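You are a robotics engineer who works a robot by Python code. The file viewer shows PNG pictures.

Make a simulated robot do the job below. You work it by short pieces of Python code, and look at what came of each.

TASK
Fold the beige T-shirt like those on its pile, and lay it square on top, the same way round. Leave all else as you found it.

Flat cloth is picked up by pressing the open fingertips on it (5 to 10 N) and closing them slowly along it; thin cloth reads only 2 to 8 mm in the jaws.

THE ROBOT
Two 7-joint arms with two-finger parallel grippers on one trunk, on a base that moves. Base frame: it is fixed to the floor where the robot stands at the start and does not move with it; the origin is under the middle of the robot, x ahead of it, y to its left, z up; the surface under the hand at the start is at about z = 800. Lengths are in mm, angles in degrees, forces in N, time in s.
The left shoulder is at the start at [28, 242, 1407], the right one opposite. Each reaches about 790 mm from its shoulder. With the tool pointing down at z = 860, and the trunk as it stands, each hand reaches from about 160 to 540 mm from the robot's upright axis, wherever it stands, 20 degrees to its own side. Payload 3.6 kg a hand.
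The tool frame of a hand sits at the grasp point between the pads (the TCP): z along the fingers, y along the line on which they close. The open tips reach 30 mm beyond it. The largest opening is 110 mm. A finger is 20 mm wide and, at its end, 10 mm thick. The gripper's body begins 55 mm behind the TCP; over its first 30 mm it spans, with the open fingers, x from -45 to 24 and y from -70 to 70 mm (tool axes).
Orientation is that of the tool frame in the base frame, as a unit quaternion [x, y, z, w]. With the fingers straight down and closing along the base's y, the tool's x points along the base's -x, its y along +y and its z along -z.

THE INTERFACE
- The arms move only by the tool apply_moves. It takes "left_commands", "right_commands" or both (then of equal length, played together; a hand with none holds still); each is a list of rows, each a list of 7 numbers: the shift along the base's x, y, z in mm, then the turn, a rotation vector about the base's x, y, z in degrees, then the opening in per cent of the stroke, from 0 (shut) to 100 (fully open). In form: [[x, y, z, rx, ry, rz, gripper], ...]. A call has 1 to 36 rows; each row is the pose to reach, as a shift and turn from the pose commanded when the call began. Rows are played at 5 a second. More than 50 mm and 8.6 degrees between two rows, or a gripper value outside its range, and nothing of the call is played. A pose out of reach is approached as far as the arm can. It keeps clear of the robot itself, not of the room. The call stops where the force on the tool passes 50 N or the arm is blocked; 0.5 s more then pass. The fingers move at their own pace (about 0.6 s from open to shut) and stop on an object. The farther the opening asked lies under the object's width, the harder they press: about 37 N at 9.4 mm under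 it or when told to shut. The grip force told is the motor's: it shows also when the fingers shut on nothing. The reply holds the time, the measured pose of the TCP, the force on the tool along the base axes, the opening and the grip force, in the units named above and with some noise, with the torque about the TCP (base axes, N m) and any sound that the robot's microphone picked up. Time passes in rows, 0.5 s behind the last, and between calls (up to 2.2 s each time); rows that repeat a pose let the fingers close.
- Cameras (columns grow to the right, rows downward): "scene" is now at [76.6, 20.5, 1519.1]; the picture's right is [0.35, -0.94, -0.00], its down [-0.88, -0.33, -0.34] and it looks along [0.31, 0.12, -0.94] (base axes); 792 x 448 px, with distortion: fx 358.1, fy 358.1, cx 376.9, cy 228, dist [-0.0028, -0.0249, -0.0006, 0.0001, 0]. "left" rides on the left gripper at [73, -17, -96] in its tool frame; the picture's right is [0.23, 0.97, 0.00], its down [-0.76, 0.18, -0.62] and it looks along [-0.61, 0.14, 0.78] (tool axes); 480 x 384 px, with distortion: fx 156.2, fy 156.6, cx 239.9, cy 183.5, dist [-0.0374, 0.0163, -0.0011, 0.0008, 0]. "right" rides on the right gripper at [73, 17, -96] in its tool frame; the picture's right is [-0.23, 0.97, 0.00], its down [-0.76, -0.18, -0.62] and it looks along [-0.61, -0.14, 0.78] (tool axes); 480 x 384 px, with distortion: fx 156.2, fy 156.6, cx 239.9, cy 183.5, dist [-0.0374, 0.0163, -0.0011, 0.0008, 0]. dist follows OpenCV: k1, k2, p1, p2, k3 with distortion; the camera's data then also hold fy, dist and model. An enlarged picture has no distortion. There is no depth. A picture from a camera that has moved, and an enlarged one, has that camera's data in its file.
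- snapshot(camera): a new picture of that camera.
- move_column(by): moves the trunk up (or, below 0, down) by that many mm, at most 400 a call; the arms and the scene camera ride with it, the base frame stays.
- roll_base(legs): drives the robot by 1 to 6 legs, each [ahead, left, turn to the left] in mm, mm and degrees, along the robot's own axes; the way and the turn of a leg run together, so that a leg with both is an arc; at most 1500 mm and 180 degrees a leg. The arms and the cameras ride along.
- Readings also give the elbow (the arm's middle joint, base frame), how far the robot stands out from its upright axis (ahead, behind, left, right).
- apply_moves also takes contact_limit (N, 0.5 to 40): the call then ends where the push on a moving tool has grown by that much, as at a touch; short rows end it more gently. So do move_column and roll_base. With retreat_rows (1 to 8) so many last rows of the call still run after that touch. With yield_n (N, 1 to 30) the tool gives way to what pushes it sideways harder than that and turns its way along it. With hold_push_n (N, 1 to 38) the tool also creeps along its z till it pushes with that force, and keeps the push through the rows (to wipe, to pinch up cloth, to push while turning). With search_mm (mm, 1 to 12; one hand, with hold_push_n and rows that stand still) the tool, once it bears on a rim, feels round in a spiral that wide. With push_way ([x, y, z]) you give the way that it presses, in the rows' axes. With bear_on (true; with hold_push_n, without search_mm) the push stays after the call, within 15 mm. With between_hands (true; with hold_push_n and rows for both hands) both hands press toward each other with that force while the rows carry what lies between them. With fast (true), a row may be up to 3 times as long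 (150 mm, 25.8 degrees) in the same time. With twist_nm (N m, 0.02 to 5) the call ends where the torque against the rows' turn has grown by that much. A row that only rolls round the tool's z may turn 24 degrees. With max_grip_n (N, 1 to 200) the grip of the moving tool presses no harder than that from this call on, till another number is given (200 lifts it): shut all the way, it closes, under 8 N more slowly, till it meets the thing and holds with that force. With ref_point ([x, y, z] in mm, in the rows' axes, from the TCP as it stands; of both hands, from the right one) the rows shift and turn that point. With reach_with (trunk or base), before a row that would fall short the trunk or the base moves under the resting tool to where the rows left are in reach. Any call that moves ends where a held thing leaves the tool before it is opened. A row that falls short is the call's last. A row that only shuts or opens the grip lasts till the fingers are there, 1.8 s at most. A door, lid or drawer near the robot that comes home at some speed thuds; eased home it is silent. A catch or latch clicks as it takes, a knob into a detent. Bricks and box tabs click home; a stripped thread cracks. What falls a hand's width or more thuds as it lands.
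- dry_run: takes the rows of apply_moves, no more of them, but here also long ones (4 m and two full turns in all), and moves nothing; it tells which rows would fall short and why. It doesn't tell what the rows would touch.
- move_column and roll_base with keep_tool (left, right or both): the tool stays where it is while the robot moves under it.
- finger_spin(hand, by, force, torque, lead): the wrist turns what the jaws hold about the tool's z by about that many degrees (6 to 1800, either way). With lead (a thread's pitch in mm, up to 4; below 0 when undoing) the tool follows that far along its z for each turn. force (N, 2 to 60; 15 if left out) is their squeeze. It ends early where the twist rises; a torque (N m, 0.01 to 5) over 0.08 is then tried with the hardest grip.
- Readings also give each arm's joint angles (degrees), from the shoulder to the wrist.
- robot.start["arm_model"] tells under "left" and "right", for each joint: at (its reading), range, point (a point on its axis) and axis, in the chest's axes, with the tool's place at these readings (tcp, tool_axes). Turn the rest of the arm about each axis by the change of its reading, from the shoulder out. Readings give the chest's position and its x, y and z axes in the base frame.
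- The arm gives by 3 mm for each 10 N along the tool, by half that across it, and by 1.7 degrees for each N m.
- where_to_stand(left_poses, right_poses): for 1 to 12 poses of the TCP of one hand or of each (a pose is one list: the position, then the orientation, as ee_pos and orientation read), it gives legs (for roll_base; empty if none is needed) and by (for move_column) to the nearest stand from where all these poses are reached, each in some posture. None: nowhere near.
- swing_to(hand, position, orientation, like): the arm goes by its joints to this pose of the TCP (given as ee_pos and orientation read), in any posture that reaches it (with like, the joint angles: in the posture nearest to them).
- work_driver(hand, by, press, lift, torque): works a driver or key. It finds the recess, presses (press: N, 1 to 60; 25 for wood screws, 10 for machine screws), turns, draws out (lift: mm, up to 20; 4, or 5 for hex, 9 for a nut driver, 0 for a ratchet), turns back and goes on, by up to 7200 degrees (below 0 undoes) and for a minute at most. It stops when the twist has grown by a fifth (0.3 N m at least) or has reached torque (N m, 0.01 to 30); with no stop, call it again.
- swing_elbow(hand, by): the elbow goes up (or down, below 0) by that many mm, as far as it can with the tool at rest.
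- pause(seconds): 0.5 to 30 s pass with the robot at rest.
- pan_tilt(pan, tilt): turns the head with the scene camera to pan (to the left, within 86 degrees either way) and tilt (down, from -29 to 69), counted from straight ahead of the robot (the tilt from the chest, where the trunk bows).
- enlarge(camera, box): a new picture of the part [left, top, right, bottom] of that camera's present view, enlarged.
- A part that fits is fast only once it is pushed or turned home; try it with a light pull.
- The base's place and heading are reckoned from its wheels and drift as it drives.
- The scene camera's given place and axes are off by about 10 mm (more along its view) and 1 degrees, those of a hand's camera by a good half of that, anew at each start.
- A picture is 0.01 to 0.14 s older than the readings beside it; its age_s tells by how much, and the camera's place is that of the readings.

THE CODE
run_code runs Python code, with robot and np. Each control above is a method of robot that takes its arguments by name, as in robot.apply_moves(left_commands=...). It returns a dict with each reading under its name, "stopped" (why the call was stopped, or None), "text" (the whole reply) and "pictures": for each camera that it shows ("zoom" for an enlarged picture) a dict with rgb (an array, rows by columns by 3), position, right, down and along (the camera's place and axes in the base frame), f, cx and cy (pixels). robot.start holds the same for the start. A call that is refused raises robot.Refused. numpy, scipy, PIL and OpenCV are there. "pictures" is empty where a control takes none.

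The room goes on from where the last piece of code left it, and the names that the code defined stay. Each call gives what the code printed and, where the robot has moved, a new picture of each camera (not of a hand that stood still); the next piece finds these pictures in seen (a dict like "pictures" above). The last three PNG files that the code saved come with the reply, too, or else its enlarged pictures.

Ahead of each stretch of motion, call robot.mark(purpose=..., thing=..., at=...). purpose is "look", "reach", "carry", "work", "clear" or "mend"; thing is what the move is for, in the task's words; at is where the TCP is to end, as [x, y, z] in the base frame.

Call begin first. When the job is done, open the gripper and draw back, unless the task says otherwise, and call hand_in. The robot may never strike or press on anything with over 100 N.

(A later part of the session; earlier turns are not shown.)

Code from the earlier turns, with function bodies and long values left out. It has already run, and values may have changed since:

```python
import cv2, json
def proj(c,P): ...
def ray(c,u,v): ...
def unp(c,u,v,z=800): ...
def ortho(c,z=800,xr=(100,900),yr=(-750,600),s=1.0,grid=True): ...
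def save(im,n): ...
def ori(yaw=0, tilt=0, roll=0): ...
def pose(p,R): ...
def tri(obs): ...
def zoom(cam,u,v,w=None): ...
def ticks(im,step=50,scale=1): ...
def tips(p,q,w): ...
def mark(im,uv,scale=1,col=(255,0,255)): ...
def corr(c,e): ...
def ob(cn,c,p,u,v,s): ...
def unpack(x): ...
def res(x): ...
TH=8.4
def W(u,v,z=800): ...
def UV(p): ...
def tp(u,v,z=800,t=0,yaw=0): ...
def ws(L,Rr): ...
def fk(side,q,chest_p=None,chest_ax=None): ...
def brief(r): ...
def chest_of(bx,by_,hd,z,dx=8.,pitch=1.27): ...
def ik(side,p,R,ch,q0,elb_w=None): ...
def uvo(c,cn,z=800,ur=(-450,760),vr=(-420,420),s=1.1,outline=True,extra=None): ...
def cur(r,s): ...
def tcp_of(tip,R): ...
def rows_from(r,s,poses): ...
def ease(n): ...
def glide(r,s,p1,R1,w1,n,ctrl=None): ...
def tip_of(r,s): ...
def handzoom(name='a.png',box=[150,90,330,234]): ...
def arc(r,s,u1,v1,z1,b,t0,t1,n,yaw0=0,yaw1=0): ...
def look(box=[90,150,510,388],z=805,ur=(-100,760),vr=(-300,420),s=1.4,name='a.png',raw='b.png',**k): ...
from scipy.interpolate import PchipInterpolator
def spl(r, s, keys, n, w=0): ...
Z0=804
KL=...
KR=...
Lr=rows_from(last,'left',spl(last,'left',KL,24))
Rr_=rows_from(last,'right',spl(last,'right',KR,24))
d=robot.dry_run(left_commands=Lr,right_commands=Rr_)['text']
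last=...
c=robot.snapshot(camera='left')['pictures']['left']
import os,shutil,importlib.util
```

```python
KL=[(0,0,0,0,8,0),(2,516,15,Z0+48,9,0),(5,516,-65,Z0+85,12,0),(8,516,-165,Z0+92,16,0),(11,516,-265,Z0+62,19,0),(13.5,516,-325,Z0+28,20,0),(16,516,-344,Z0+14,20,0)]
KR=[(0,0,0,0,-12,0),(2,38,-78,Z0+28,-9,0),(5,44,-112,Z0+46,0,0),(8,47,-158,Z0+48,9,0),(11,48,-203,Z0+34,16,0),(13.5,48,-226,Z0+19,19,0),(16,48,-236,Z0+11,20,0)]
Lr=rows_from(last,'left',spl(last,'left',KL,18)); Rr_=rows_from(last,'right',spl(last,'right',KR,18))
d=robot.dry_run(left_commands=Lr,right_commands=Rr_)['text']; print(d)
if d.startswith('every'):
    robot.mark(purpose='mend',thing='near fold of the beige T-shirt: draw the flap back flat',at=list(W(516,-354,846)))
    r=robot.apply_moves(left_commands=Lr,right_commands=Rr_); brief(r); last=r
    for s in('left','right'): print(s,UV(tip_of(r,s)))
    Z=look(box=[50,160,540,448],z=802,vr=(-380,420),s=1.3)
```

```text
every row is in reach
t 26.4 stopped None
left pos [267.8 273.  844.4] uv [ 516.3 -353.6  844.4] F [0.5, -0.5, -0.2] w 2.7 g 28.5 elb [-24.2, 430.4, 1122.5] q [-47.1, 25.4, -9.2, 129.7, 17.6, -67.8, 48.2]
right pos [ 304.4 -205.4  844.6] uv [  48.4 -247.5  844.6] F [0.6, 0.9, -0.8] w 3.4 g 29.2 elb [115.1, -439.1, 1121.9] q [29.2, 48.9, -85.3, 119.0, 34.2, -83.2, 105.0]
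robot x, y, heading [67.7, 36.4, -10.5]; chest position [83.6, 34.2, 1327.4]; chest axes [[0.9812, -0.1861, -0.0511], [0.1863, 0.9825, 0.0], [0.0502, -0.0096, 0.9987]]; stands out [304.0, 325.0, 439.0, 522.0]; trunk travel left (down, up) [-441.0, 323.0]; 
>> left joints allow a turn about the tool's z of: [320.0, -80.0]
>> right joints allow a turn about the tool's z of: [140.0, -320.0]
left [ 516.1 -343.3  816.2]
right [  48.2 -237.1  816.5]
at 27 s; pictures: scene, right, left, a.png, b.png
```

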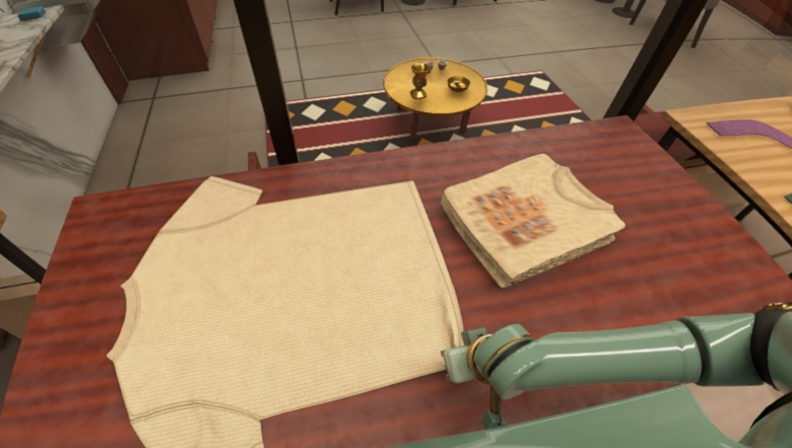

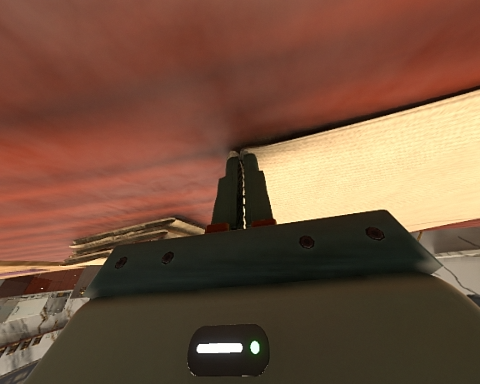

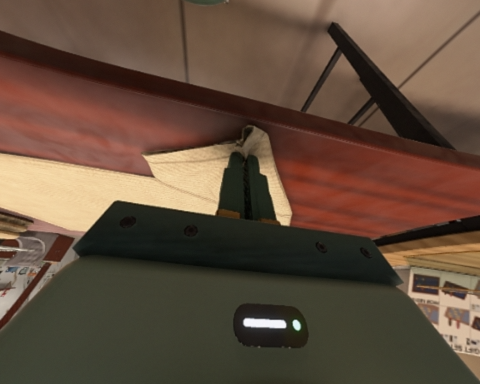

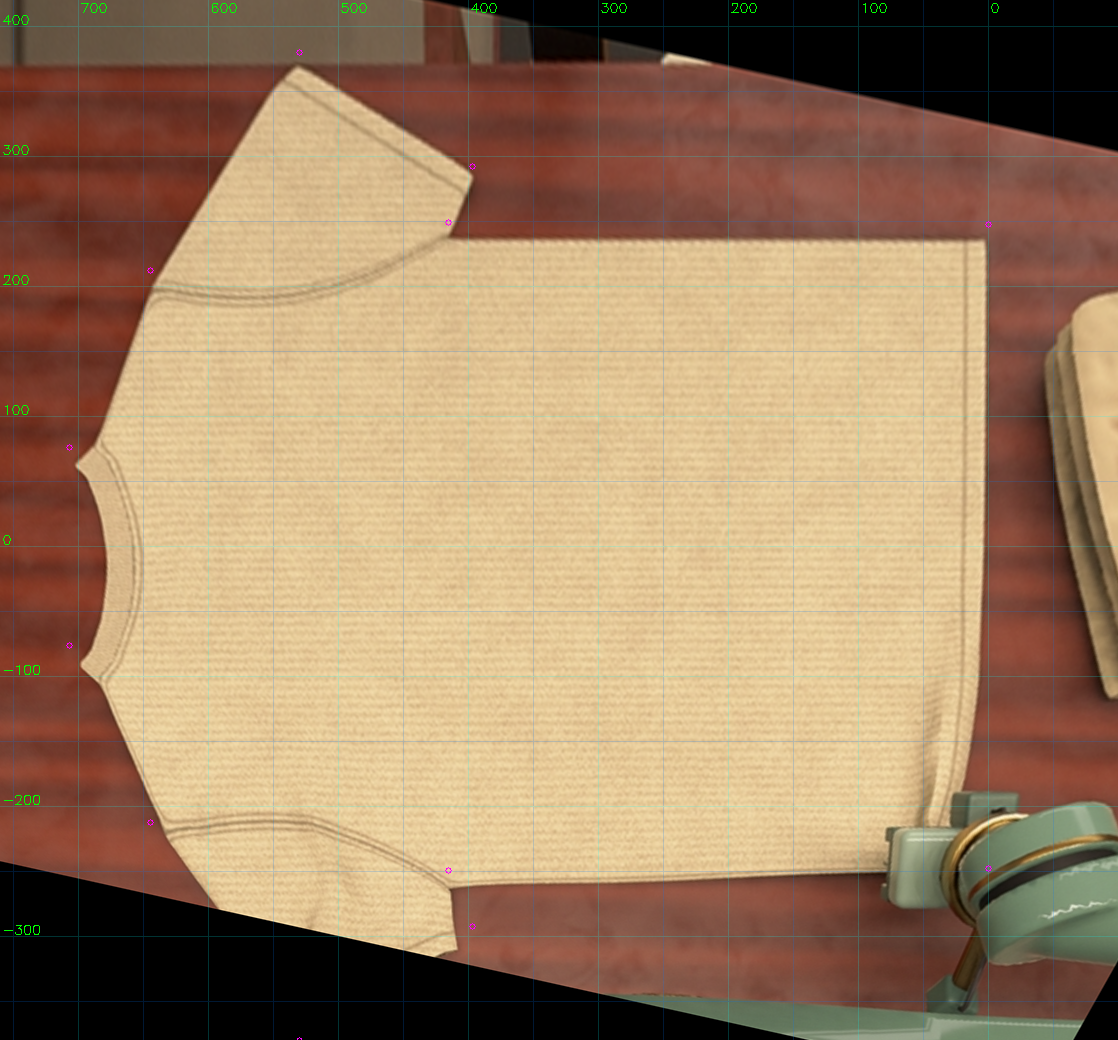

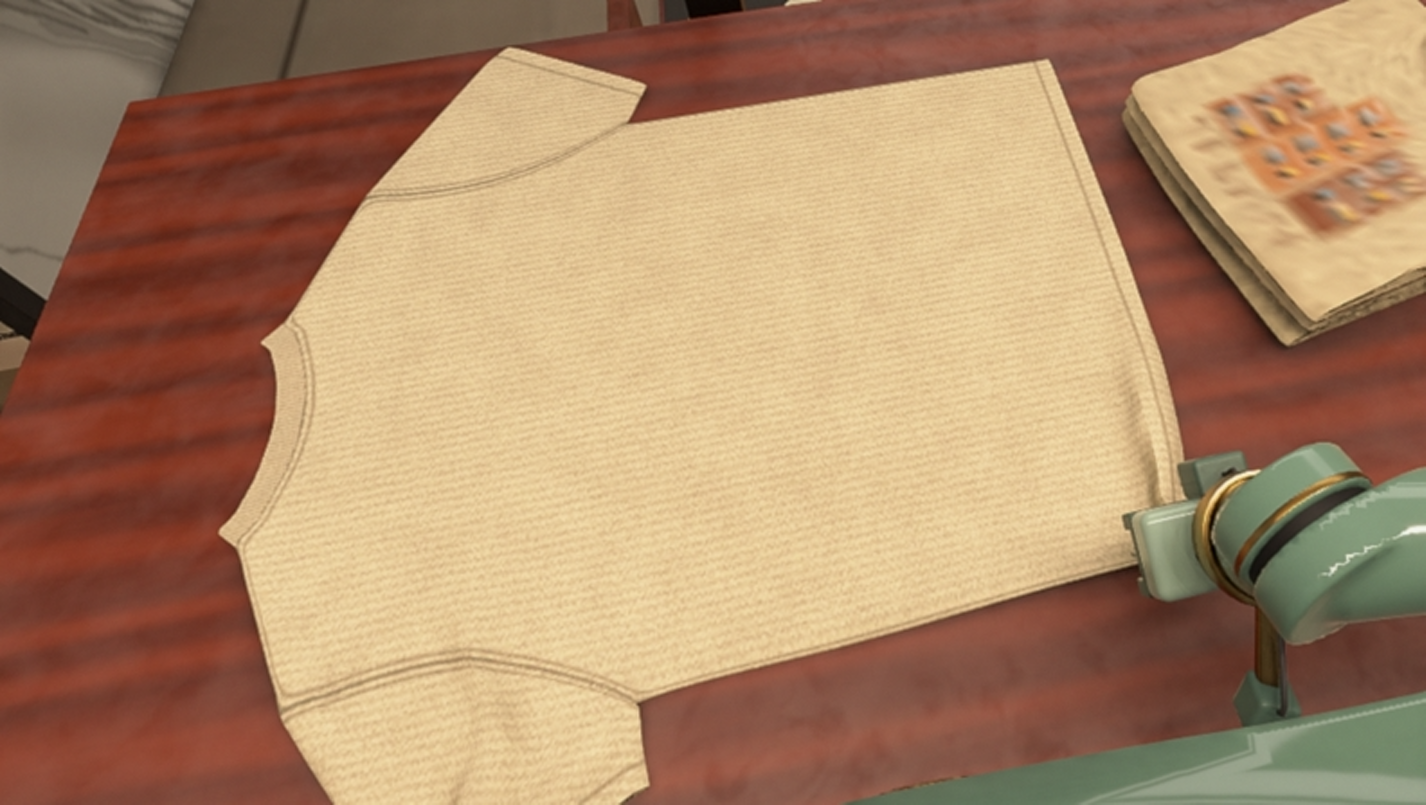

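```python
KL=[(0,0,0,0,20,0),(2,517,-330,Z0+38,20,0),(5,519,-280,Z0+72,18,0),(9,520,-195,Z0+85,14,0),(13,520,-115,Z0+76,10,0),(16,520,-72,Z0+62,7,0),(18,520,-60,Z0+55,6,0)]
KR=[(0,0,0,0,20,0),(2,48,-236,Z0+15,20,0),(5,47,-230,Z0+26,17,0),(9,45,-208,Z0+42,10,0),(13,43,-170,Z0+45,0,0),(16,42,-143,Z0+40,-7,0),(18,42,-135,Z0+37,-9,0)]
Lr=rows_from(last,'left',spl(last,'left',KL,18)); Rr_=rows_from(last,'right',spl(last,'right',KR,18))
d=robot.dry_run(left_commands=Lr,right_commands=Rr_)['text']; print(d)
if d.startswith('every'):
    robot.mark(purpose='work',thing='fold the near side of the beige T-shirt in',at=list(W(518,20,852)))
    r=robot.apply_moves(left_commands=Lr,right_commands=Rr_); brief(r); last=r
    for s in('left','right'): print(s,UV(tip_of(r,s)))
    Z=look(box=[60,160,520,420],z=803); handzoom('c.png',box=[0,0,480,384])
```

```text
every row is in reach
t 30.6 stopped None
left pos [556.  233.  888.5] uv [518.8 -62.7 888.5] F [0.5, -1.0, 0.3] w 2.6 g 29.2 elb [264.2, 336.8, 1042.1] q [17.6, 17.4, -11.3, 91.5, 58.6, -118.8, 53.6]
right pos [ 420.3 -229.4  869.2] uv [  41.5 -129.4  869.2] F [-0.2, 0.2, -1.2] w 3.4 g 28.7 elb [230.4, -397.2, 1146.5] q [50.7, 35.3, -78.2, 86.6, 93.1, -96.7, 77.9]
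robot x, y, heading [67.7, 36.4, -10.5]; chest position [83.8, 33.8, 1327.0]; chest axes [[0.9812, -0.1861, -0.0518], [0.1863, 0.9825, -0.0002], [0.0509, -0.0095, 0.9987]]; stands out [485.0, 325.0, 394.0, 471.0]; trunk travel left (down, up) [-441.0, 323.0]; 
>> left joints allow a turn about the tool's z of: [240.0, -120.0]
>> right joints allow a turn about the tool's z of: [90.0, -250.0]
left [518.9 -59.4 858.7]
right [  41.7 -134.2  839.6]
at 31 s; pictures: scene, right, left, a.png, b.png, c.png
```

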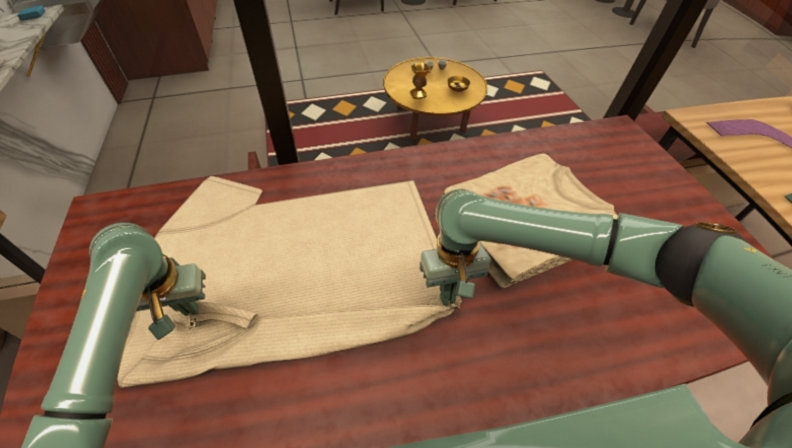

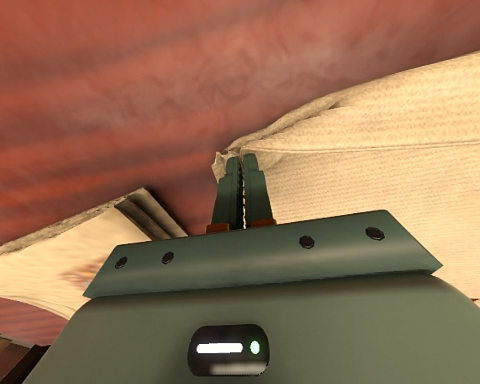

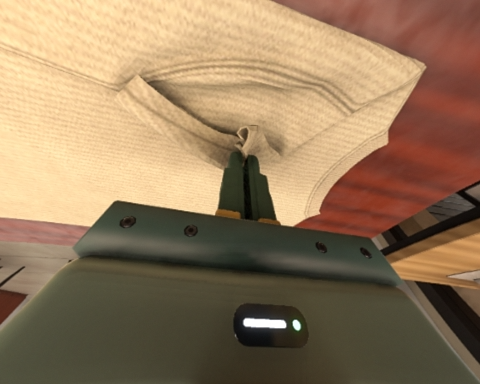

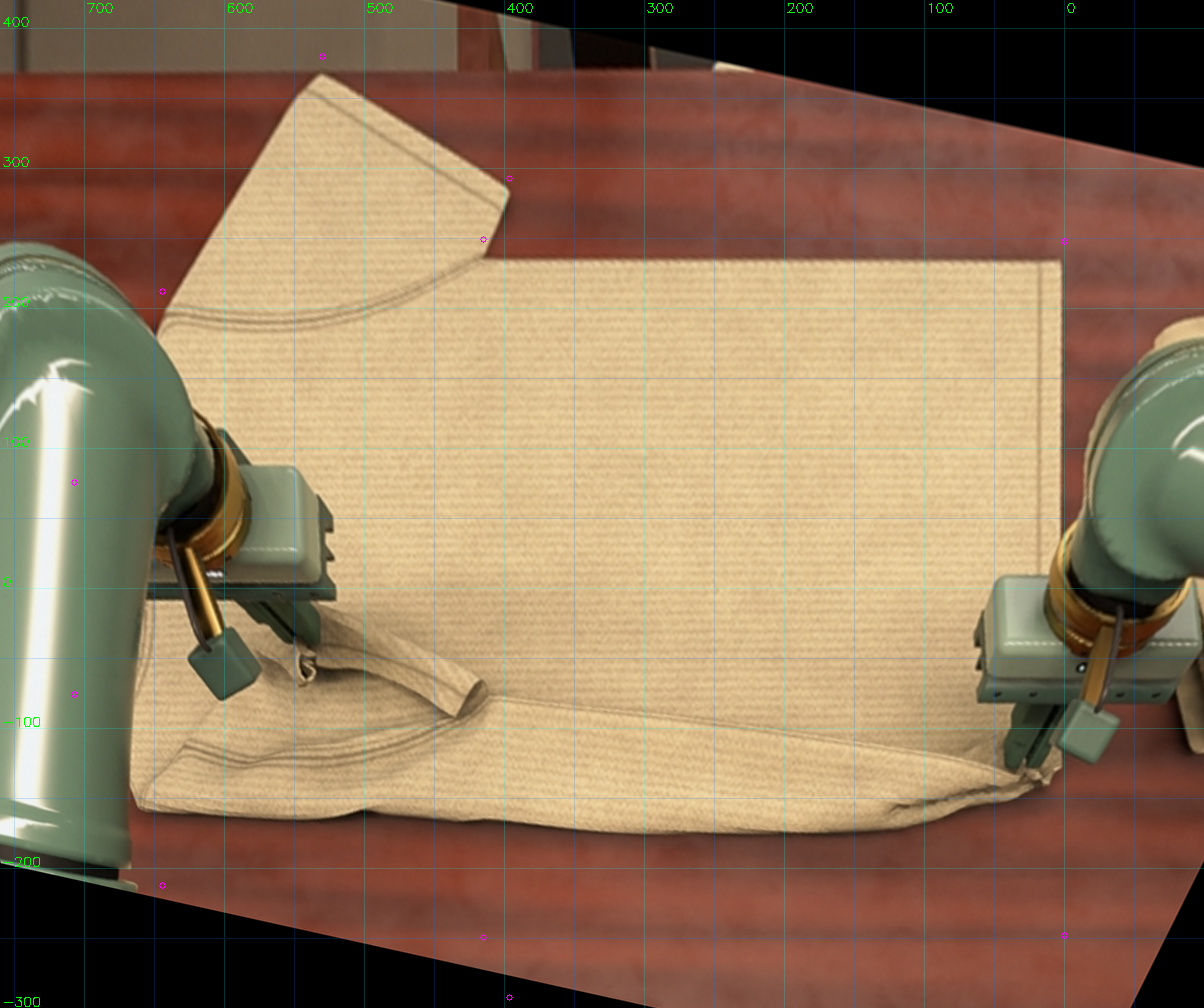

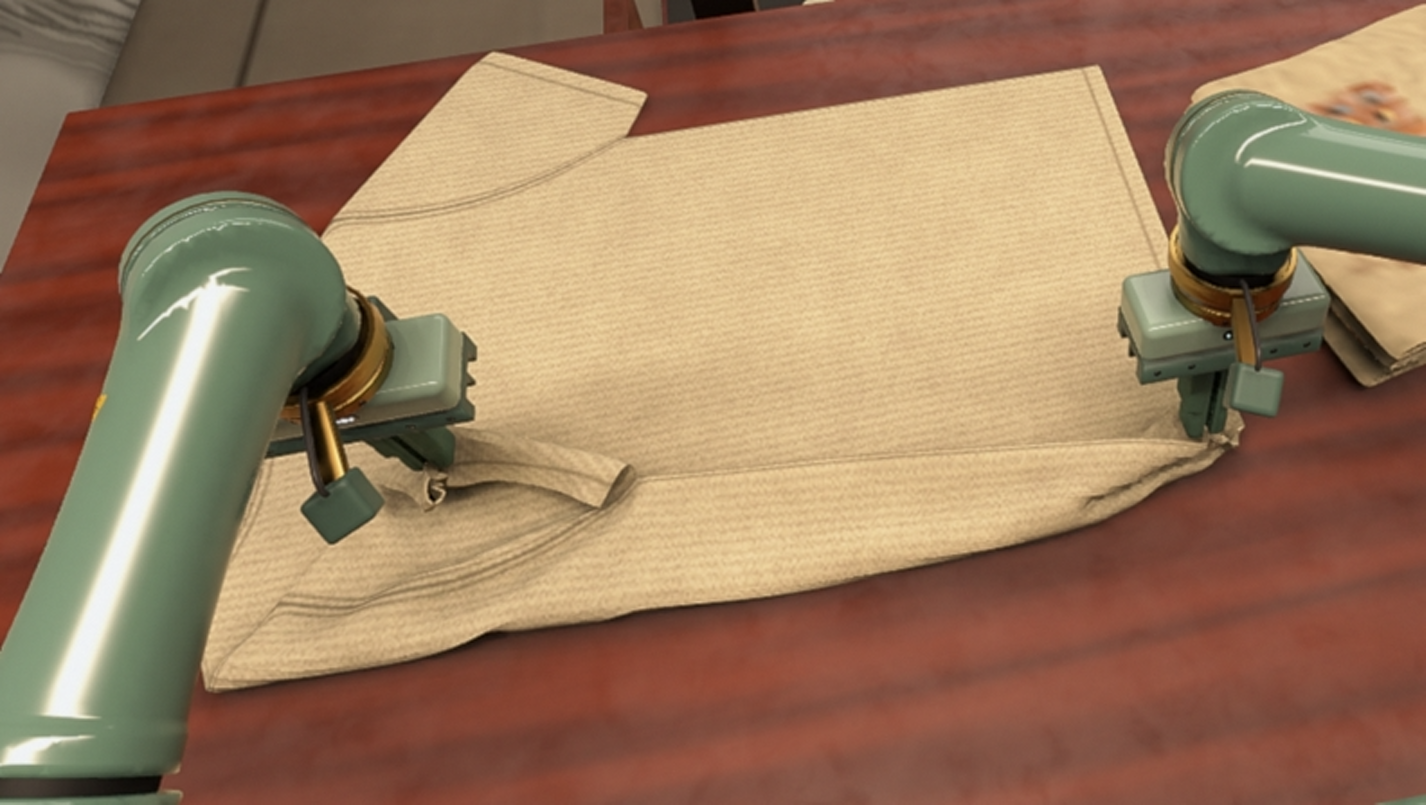

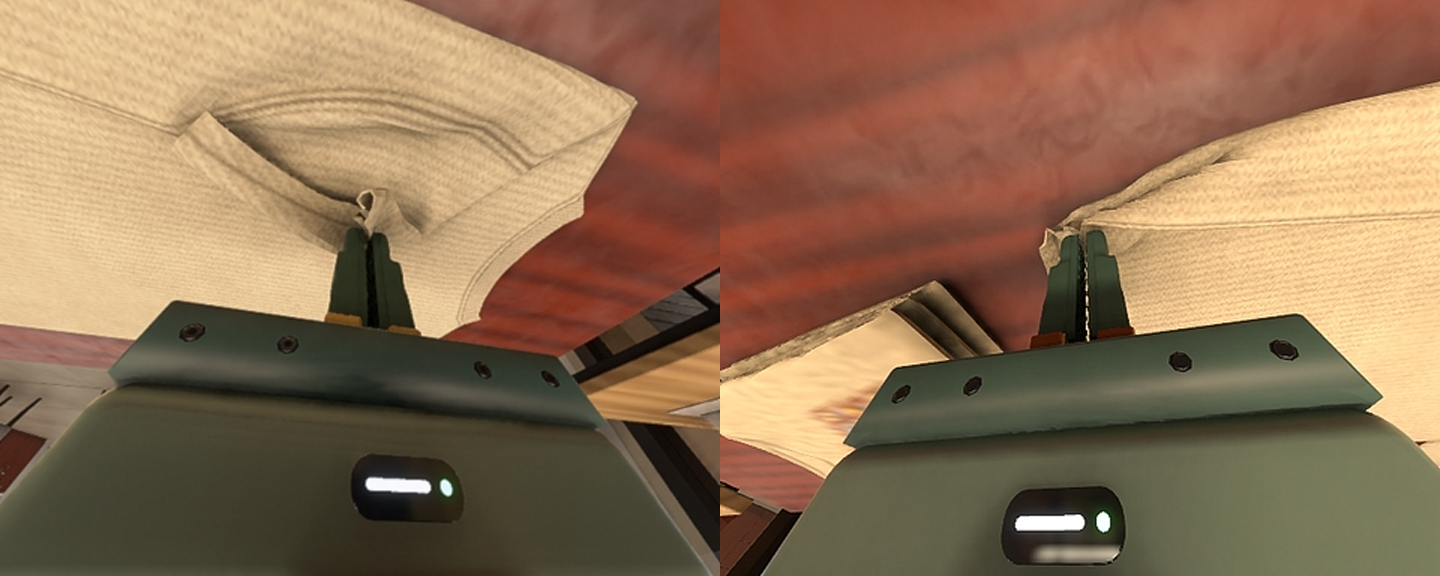

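```python
KL=[(0,0,0,0,6,0),(2,519,-42,Z0+42,3,0),(5,518,-12,Z0+22,0,0),(7,518,-4,Z0+17,-1,0)]
KR=[(0,0,0,0,-9,0),(2,41,-118,Z0+30,-12,0),(5,40,-88,Z0+18,-17,0),(7,40,-80,Z0+14,-18,0)]
Lr=rows_from(last,'left',spl(last,'left',KL,6)); Rr_=rows_from(last,'right',spl(last,'right',KR,6))
d=robot.dry_run(left_commands=Lr,right_commands=Rr_)['text']; print(d)
if d.startswith('every'):
    r=robot.apply_moves(left_commands=Lr,right_commands=Rr_); brief(r); last=r
    for s in('left','right'): print(s,UV(tip_of(r,s)))
    Z=look(box=[60,160,520,420],z=803); handzoom('c.png',box=[90,20,400,268])
```

```text
every row is in reach
t 32.6 stopped None
left pos [614.7 223.9 852.8] uv [518.4  -3.3 852.8] F [-0.3, 0.9, 0.3] w 2.6 g 28.7 elb [342.9, 297.6, 1082.6] q [34.8, 13.5, -15.9, 58.8, 54.4, -108.2, 43.1]
right pos [ 477.9 -239.4  845.5] uv [ 40.1 -70.9 845.5] F [-0.7, 0.5, 1.3] w 3.4 g 29.1 elb [280.2, -327.9, 1145.4] q [55.1, 19.4, -75.9, 51.8, 101.8, -101.6, 60.4]
robot x, y, heading [67.7, 36.4, -10.5]; chest position [84.0, 33.5, 1327.0]; chest axes [[0.9812, -0.1861, -0.052], [0.1863, 0.9825, 0.0], [0.051, -0.0097, 0.9986]]; stands out [577.0, 325.0, 369.0, 391.0]; trunk travel left (down, up) [-441.0, 323.0]; 
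>> left joints allow a turn about the tool's z of: [220.0, -180.0]
>> right joints allow a turn about the tool's z of: [110.0, -230.0]
left [518.4  -3.9 822.8]
right [ 40.1 -80.2 817. ]
at 33 s; pictures: scene, right, left, a.png, b.png, c.png
```

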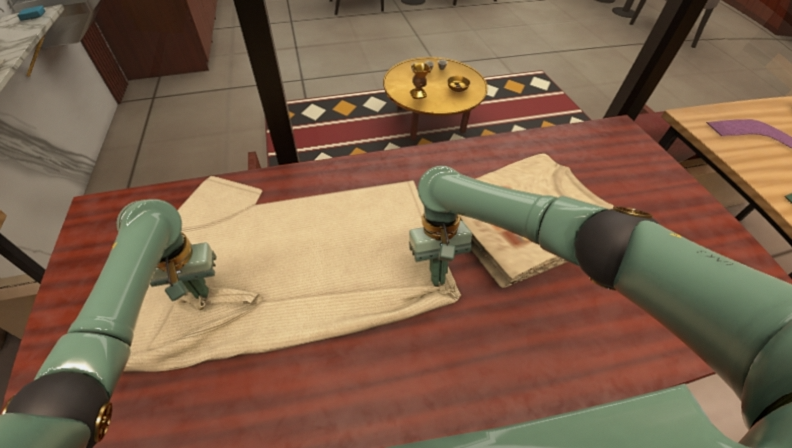

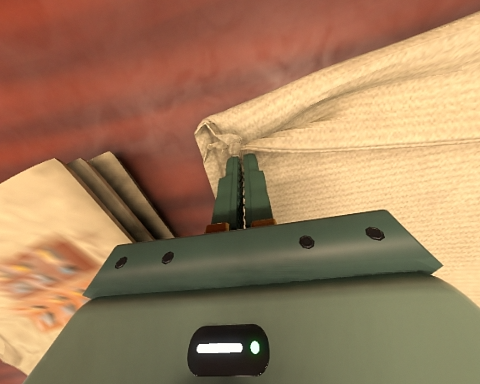

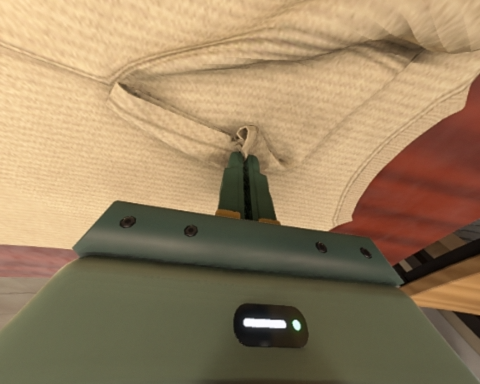

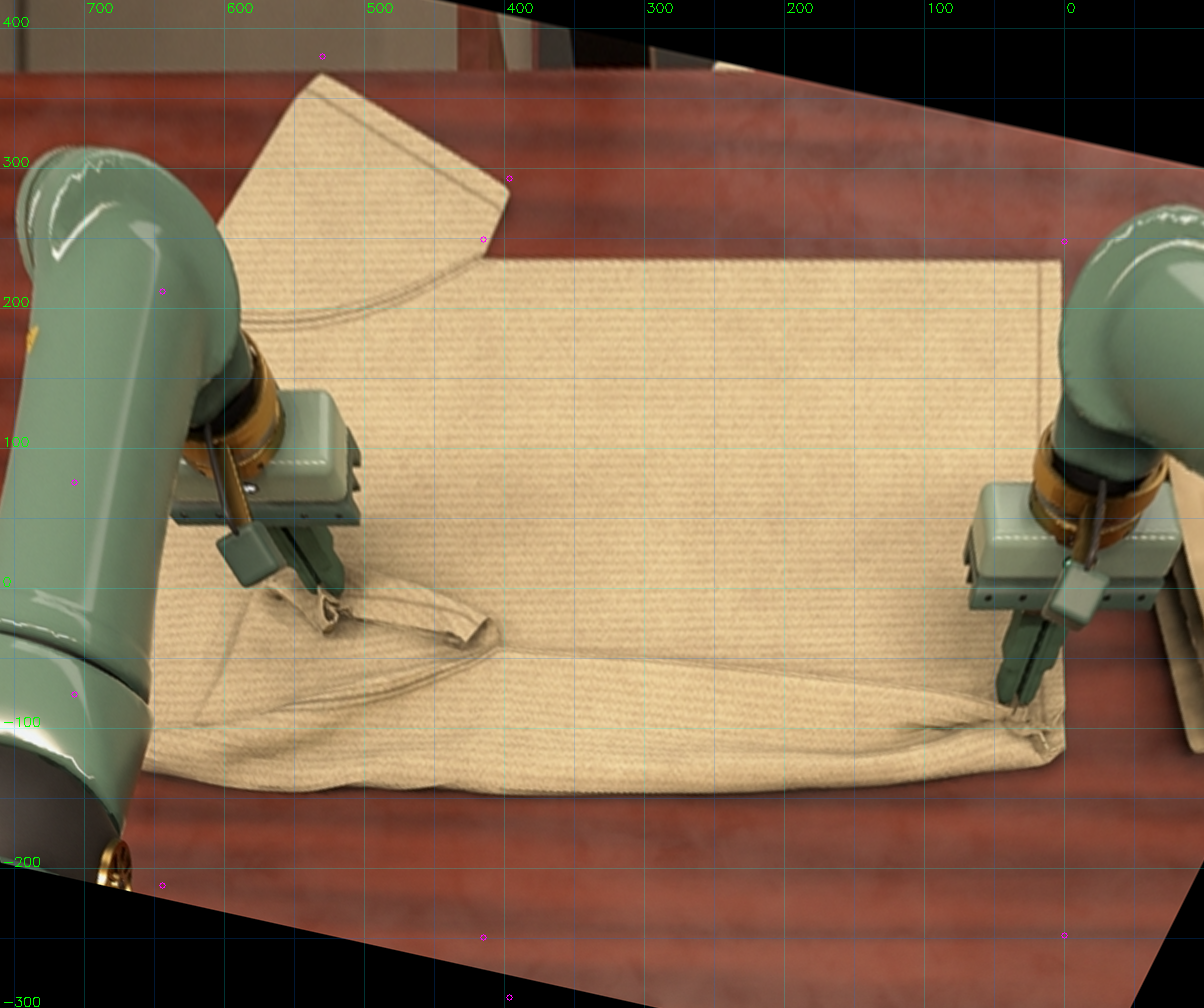

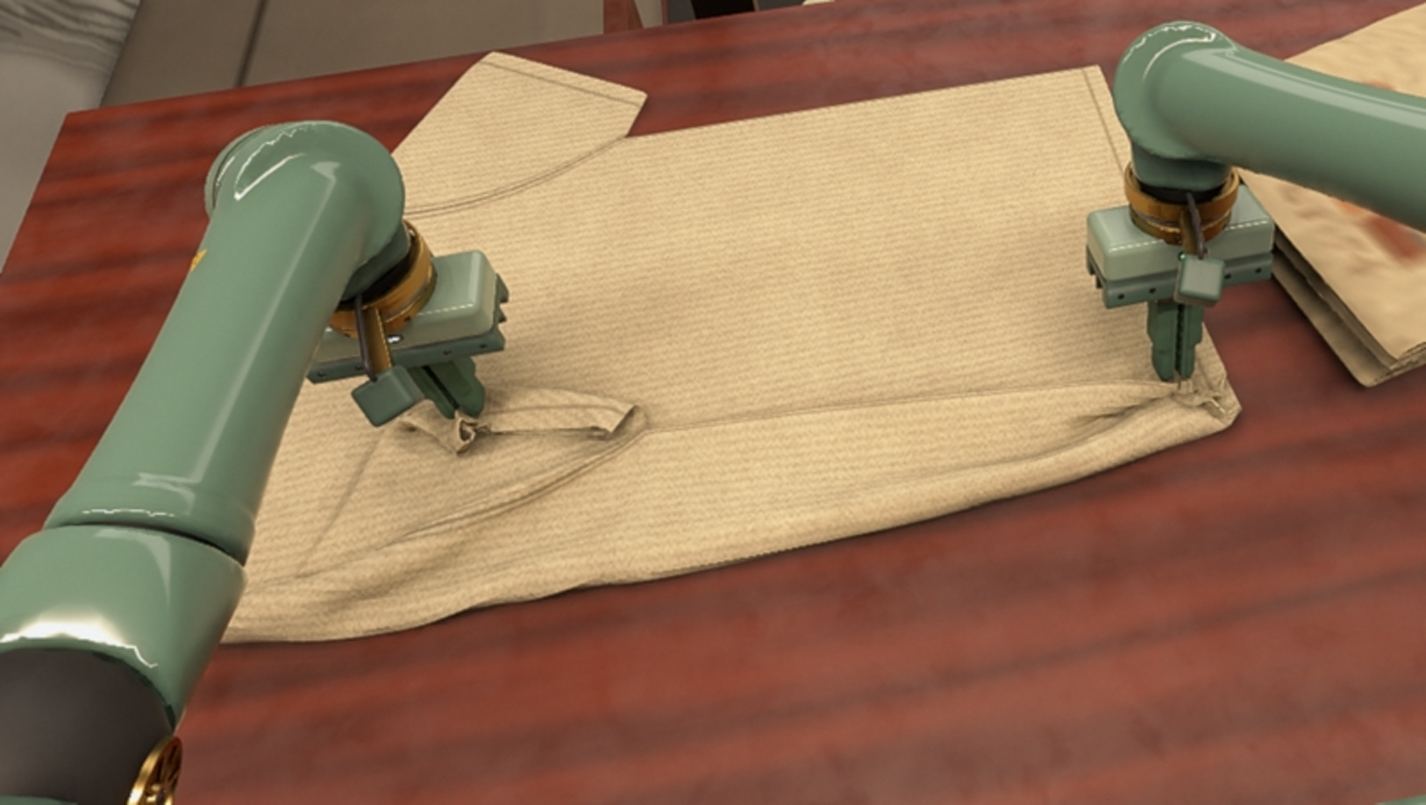

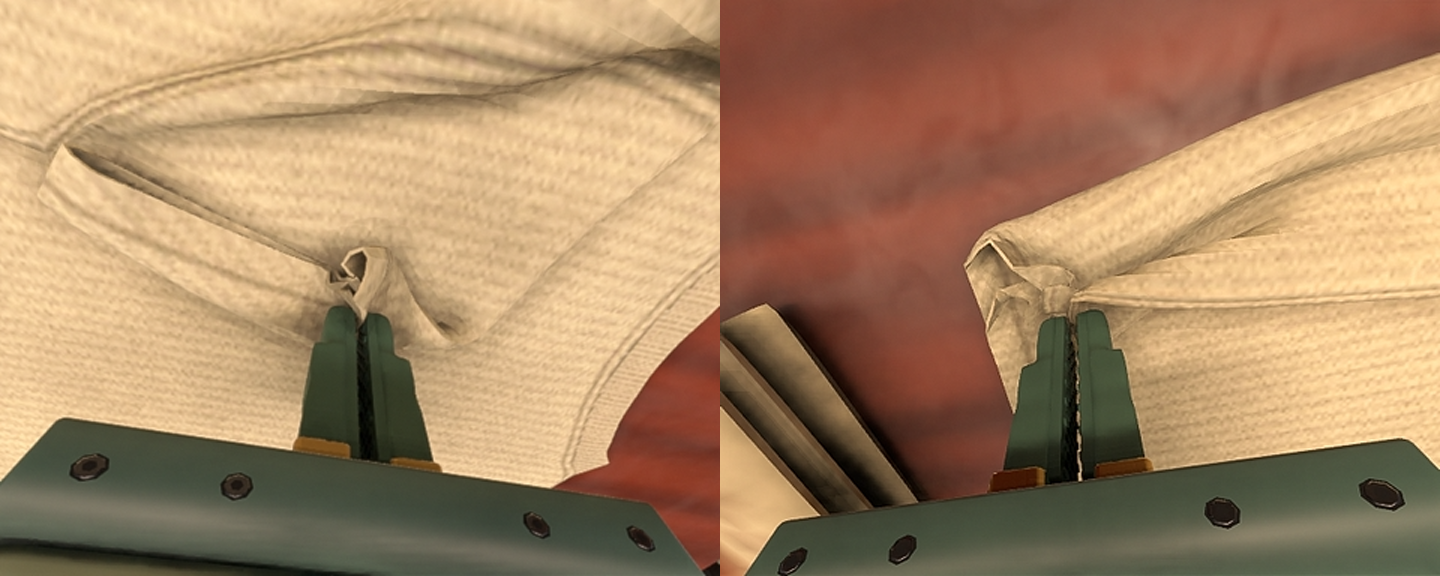

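```python
KL=[(0,0,0,0,-1,0,3),(1,518,-3,Z0+16,-1,0,20),(2,518,0,Z0+17,-1,0,36),(3,518,4,Z0+26,0,0,40),(5,520,12,Z0+75,8,0,40),(8,530,30,Z0+150,26,0,38),(10,535,40,Z0+175,34,0,36)]
KR=[(0,0,0,0,-18,0,3),(1,36,-79,Z0+13,-18,0,20),(2,32,-76,Z0+14,-18,0,36),(3,32,-72,Z0+24,-16,0,40),(5,34,-55,Z0+75,-3,0,40),(8,38,-10,Z0+150,20,0,38),(10,40,10,Z0+175,30,0,36)]
Lr=rows_from(last,'left',spl(last,'left',KL,11)); Rr_=rows_from(last,'right',spl(last,'right',KR,11))
d=robot.dry_run(left_commands=Lr,right_commands=Rr_)['text']; print(d)
if d.startswith('every'):
    robot.mark(purpose='clear',thing='near flap of the beige T-shirt',at=list(W(535,23,1004)))
    r=robot.apply_moves(left_commands=Lr,right_commands=Rr_); brief(r); last=r
    Z=look(box=[60,160,520,420],z=803); handzoom('c.png',box=[0,0,480,384])
```

```text
every row is in reach
t 35.9 stopped None
left pos [ 642.3  236.7 1003.6] uv [ 535.1   22.2 1003.6] F [-0.8, 0.3, -0.4] w 36.5 g 0.1 elb [287.2, 355.8, 1058.1] q [21.6, 22.3, -9.4, 101.9, 48.3, -99.3, 46.0]
right pos [ 543.8 -250.  1005.6] uv [  39.2   -4.2 1005.6] F [-1.1, -0.4, 0.3] w 35.4 g 0.1 elb [231.6, -427.2, 1189.8] q [58.5, 41.3, -73.2, 102.2, 63.0, -85.5, 84.4]
robot x, y, heading [67.7, 36.4, -10.5]; chest position [81.9, 35.1, 1325.7]; chest axes [[0.9812, -0.1861, -0.0514], [0.1863, 0.9825, 0.0], [0.0506, -0.0096, 0.9987]]; stands out [557.0, 325.0, 422.0, 498.0]; trunk travel left (down, up) [-441.0, 323.0]; 
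>> left joints allow a turn about the tool's z of: [250.0, -110.0]
>> right joints allow a turn about the tool's z of: [140.0, -280.0]
at 36 s; pictures: scene, right, left, a.png, b.png, c.png
```

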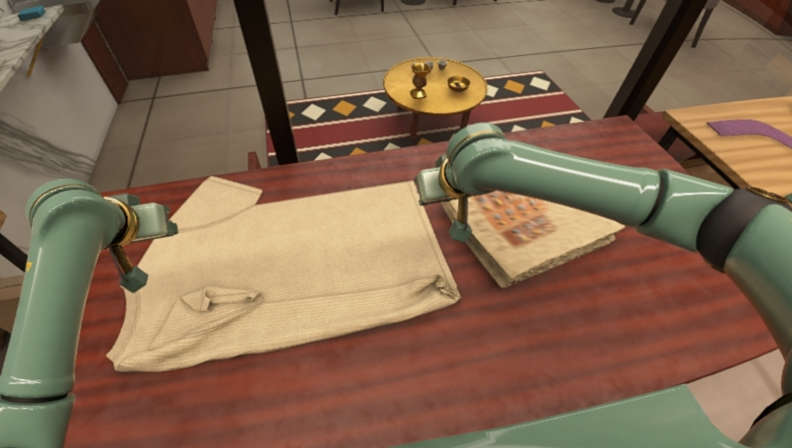

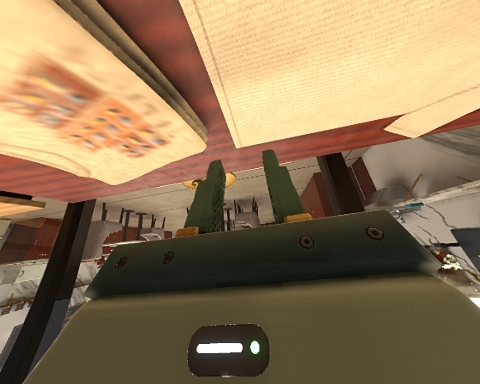

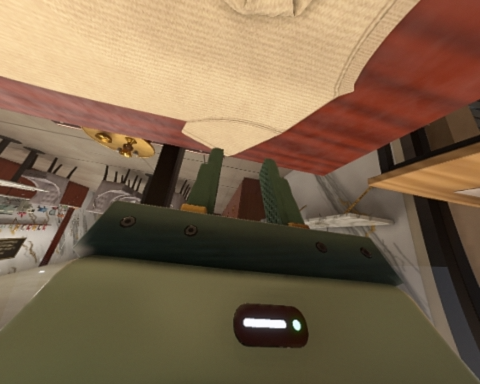

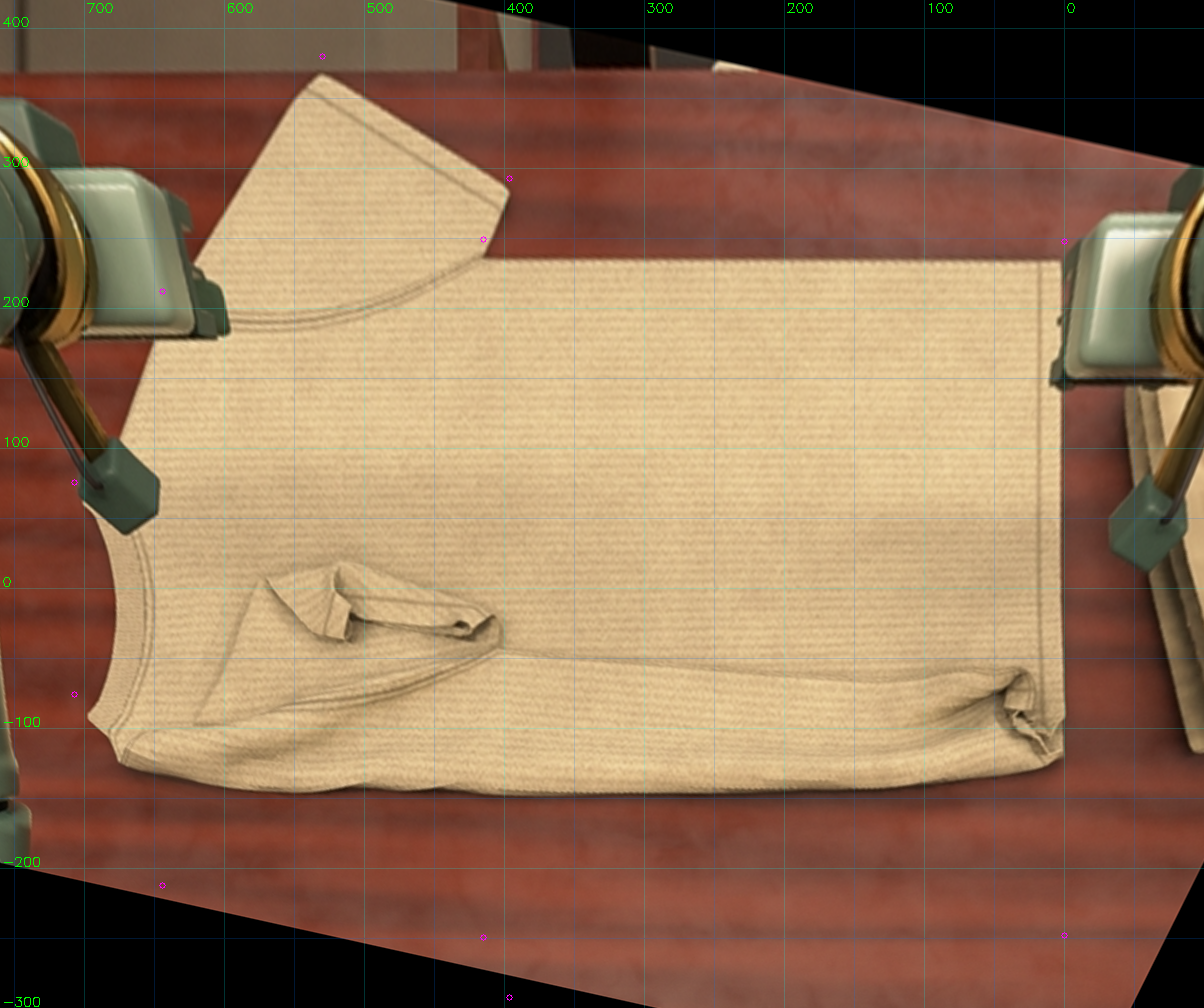

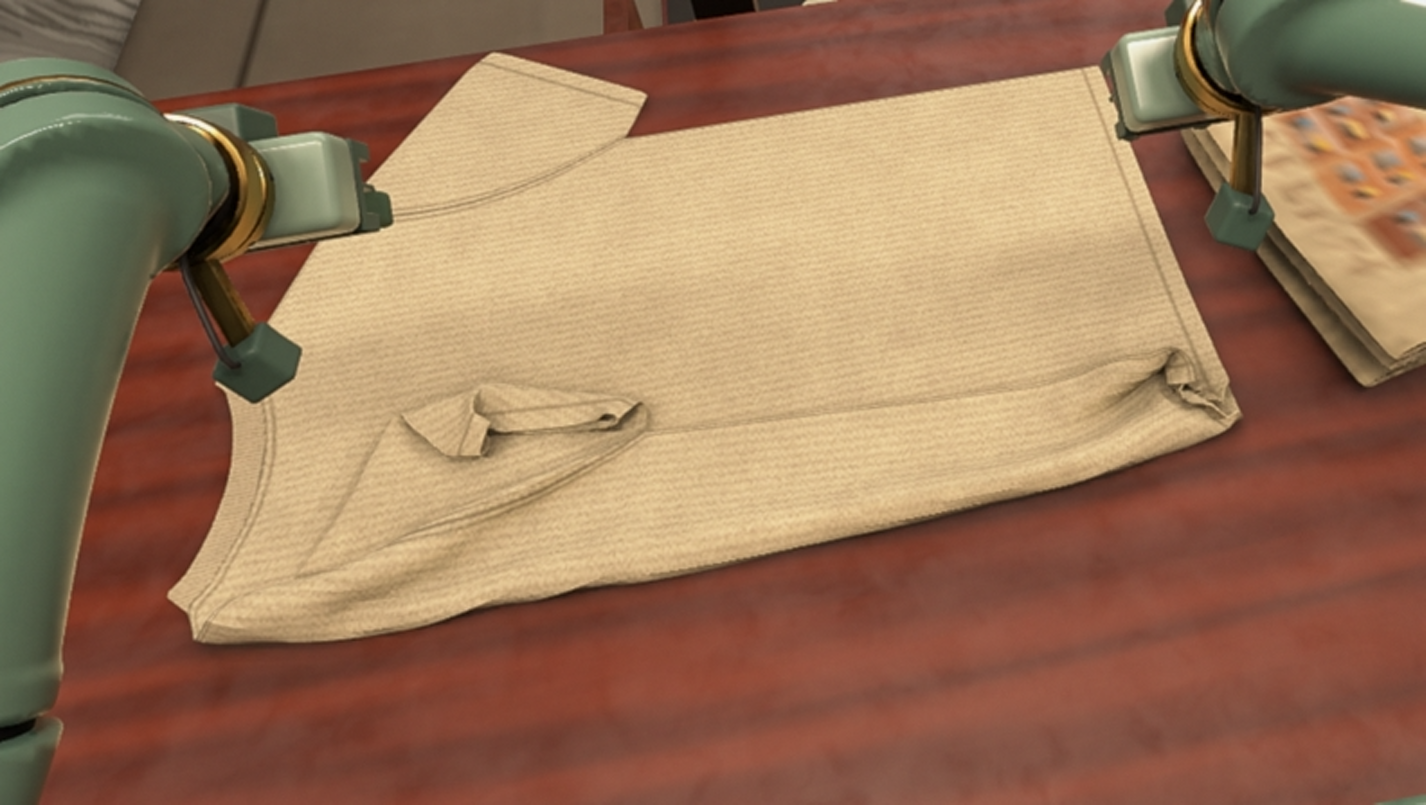

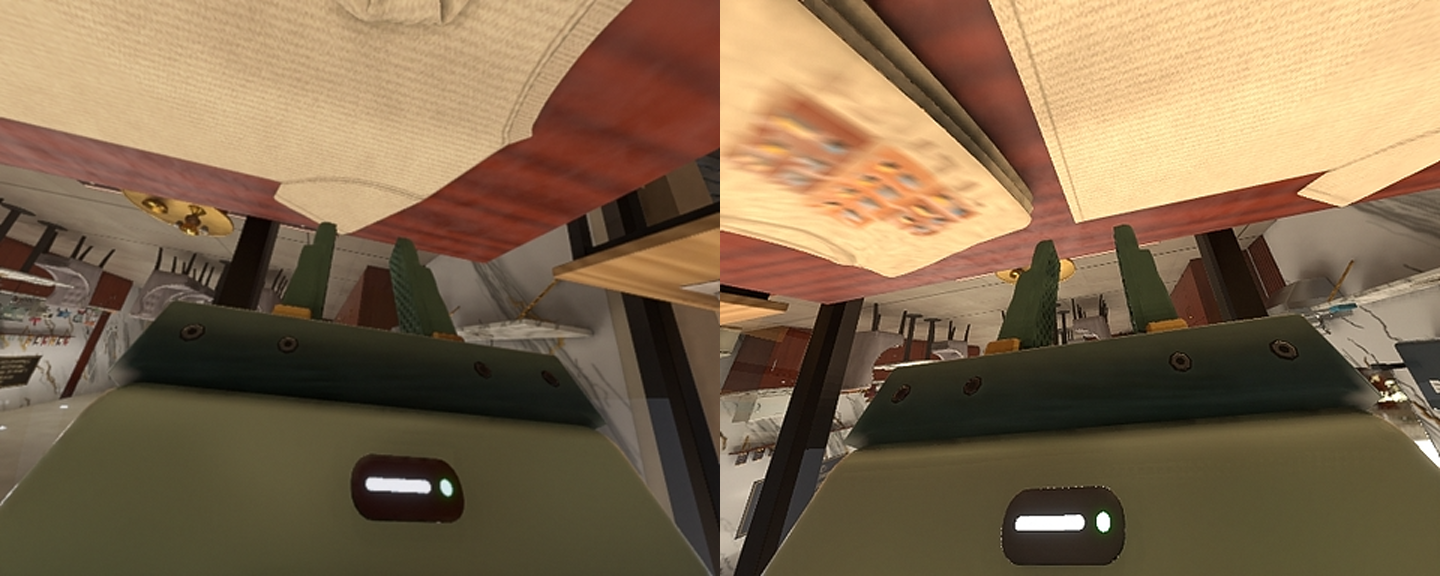

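```python
save(cv2.resize(robot.enlarge(camera='scene',box=[95,280,275,382])['pictures']['zoom']['rgb'],None,fx=1.7,fy=1.7,interpolation=cv2.INTER_CUBIC),'a.png')
save(cv2.resize(robot.enlarge(camera='scene',box=[360,255,492,330])['pictures']['zoom']['rgb'],None,fx=1.5,fy=1.5,interpolation=cv2.INTER_CUBIC),'b.png')
print(UV([67.7,36.4,0]))
for t in (35,40,45,50):
  for uu,vv in ((560,275),(545,300),(520,325)):
    print('far',t,uu,vv,ws([tp(uu,vv,803,t=t),tp(uu,100,890,t=t),tp(uu,0,825,t=t)],[tp(35,222,803,t=t),tp(35,60,820,t=t)]))
```

```text
[ 253. -517.    0.]
far 35 560 275 legs: [] by: -300.0
far 35 545 300 legs: [] by: -300.0
far 35 520 325 legs: None by: None
far 40 560 275 legs: [] by: -300.0
far 40 545 300 legs: None by: None
far 40 520 325 legs: None by: None
far 45 560 275 legs: [] by: -200.0
far 45 545 300 legs: None by: None
far 45 520 325 legs: None by: None
far 50 560 275 legs: [] by: -200.0
far 50 545 300 legs: None by: None
far 50 520 325 legs: None by: None
at 36 s; pictures: scene, a.png, b.png
```

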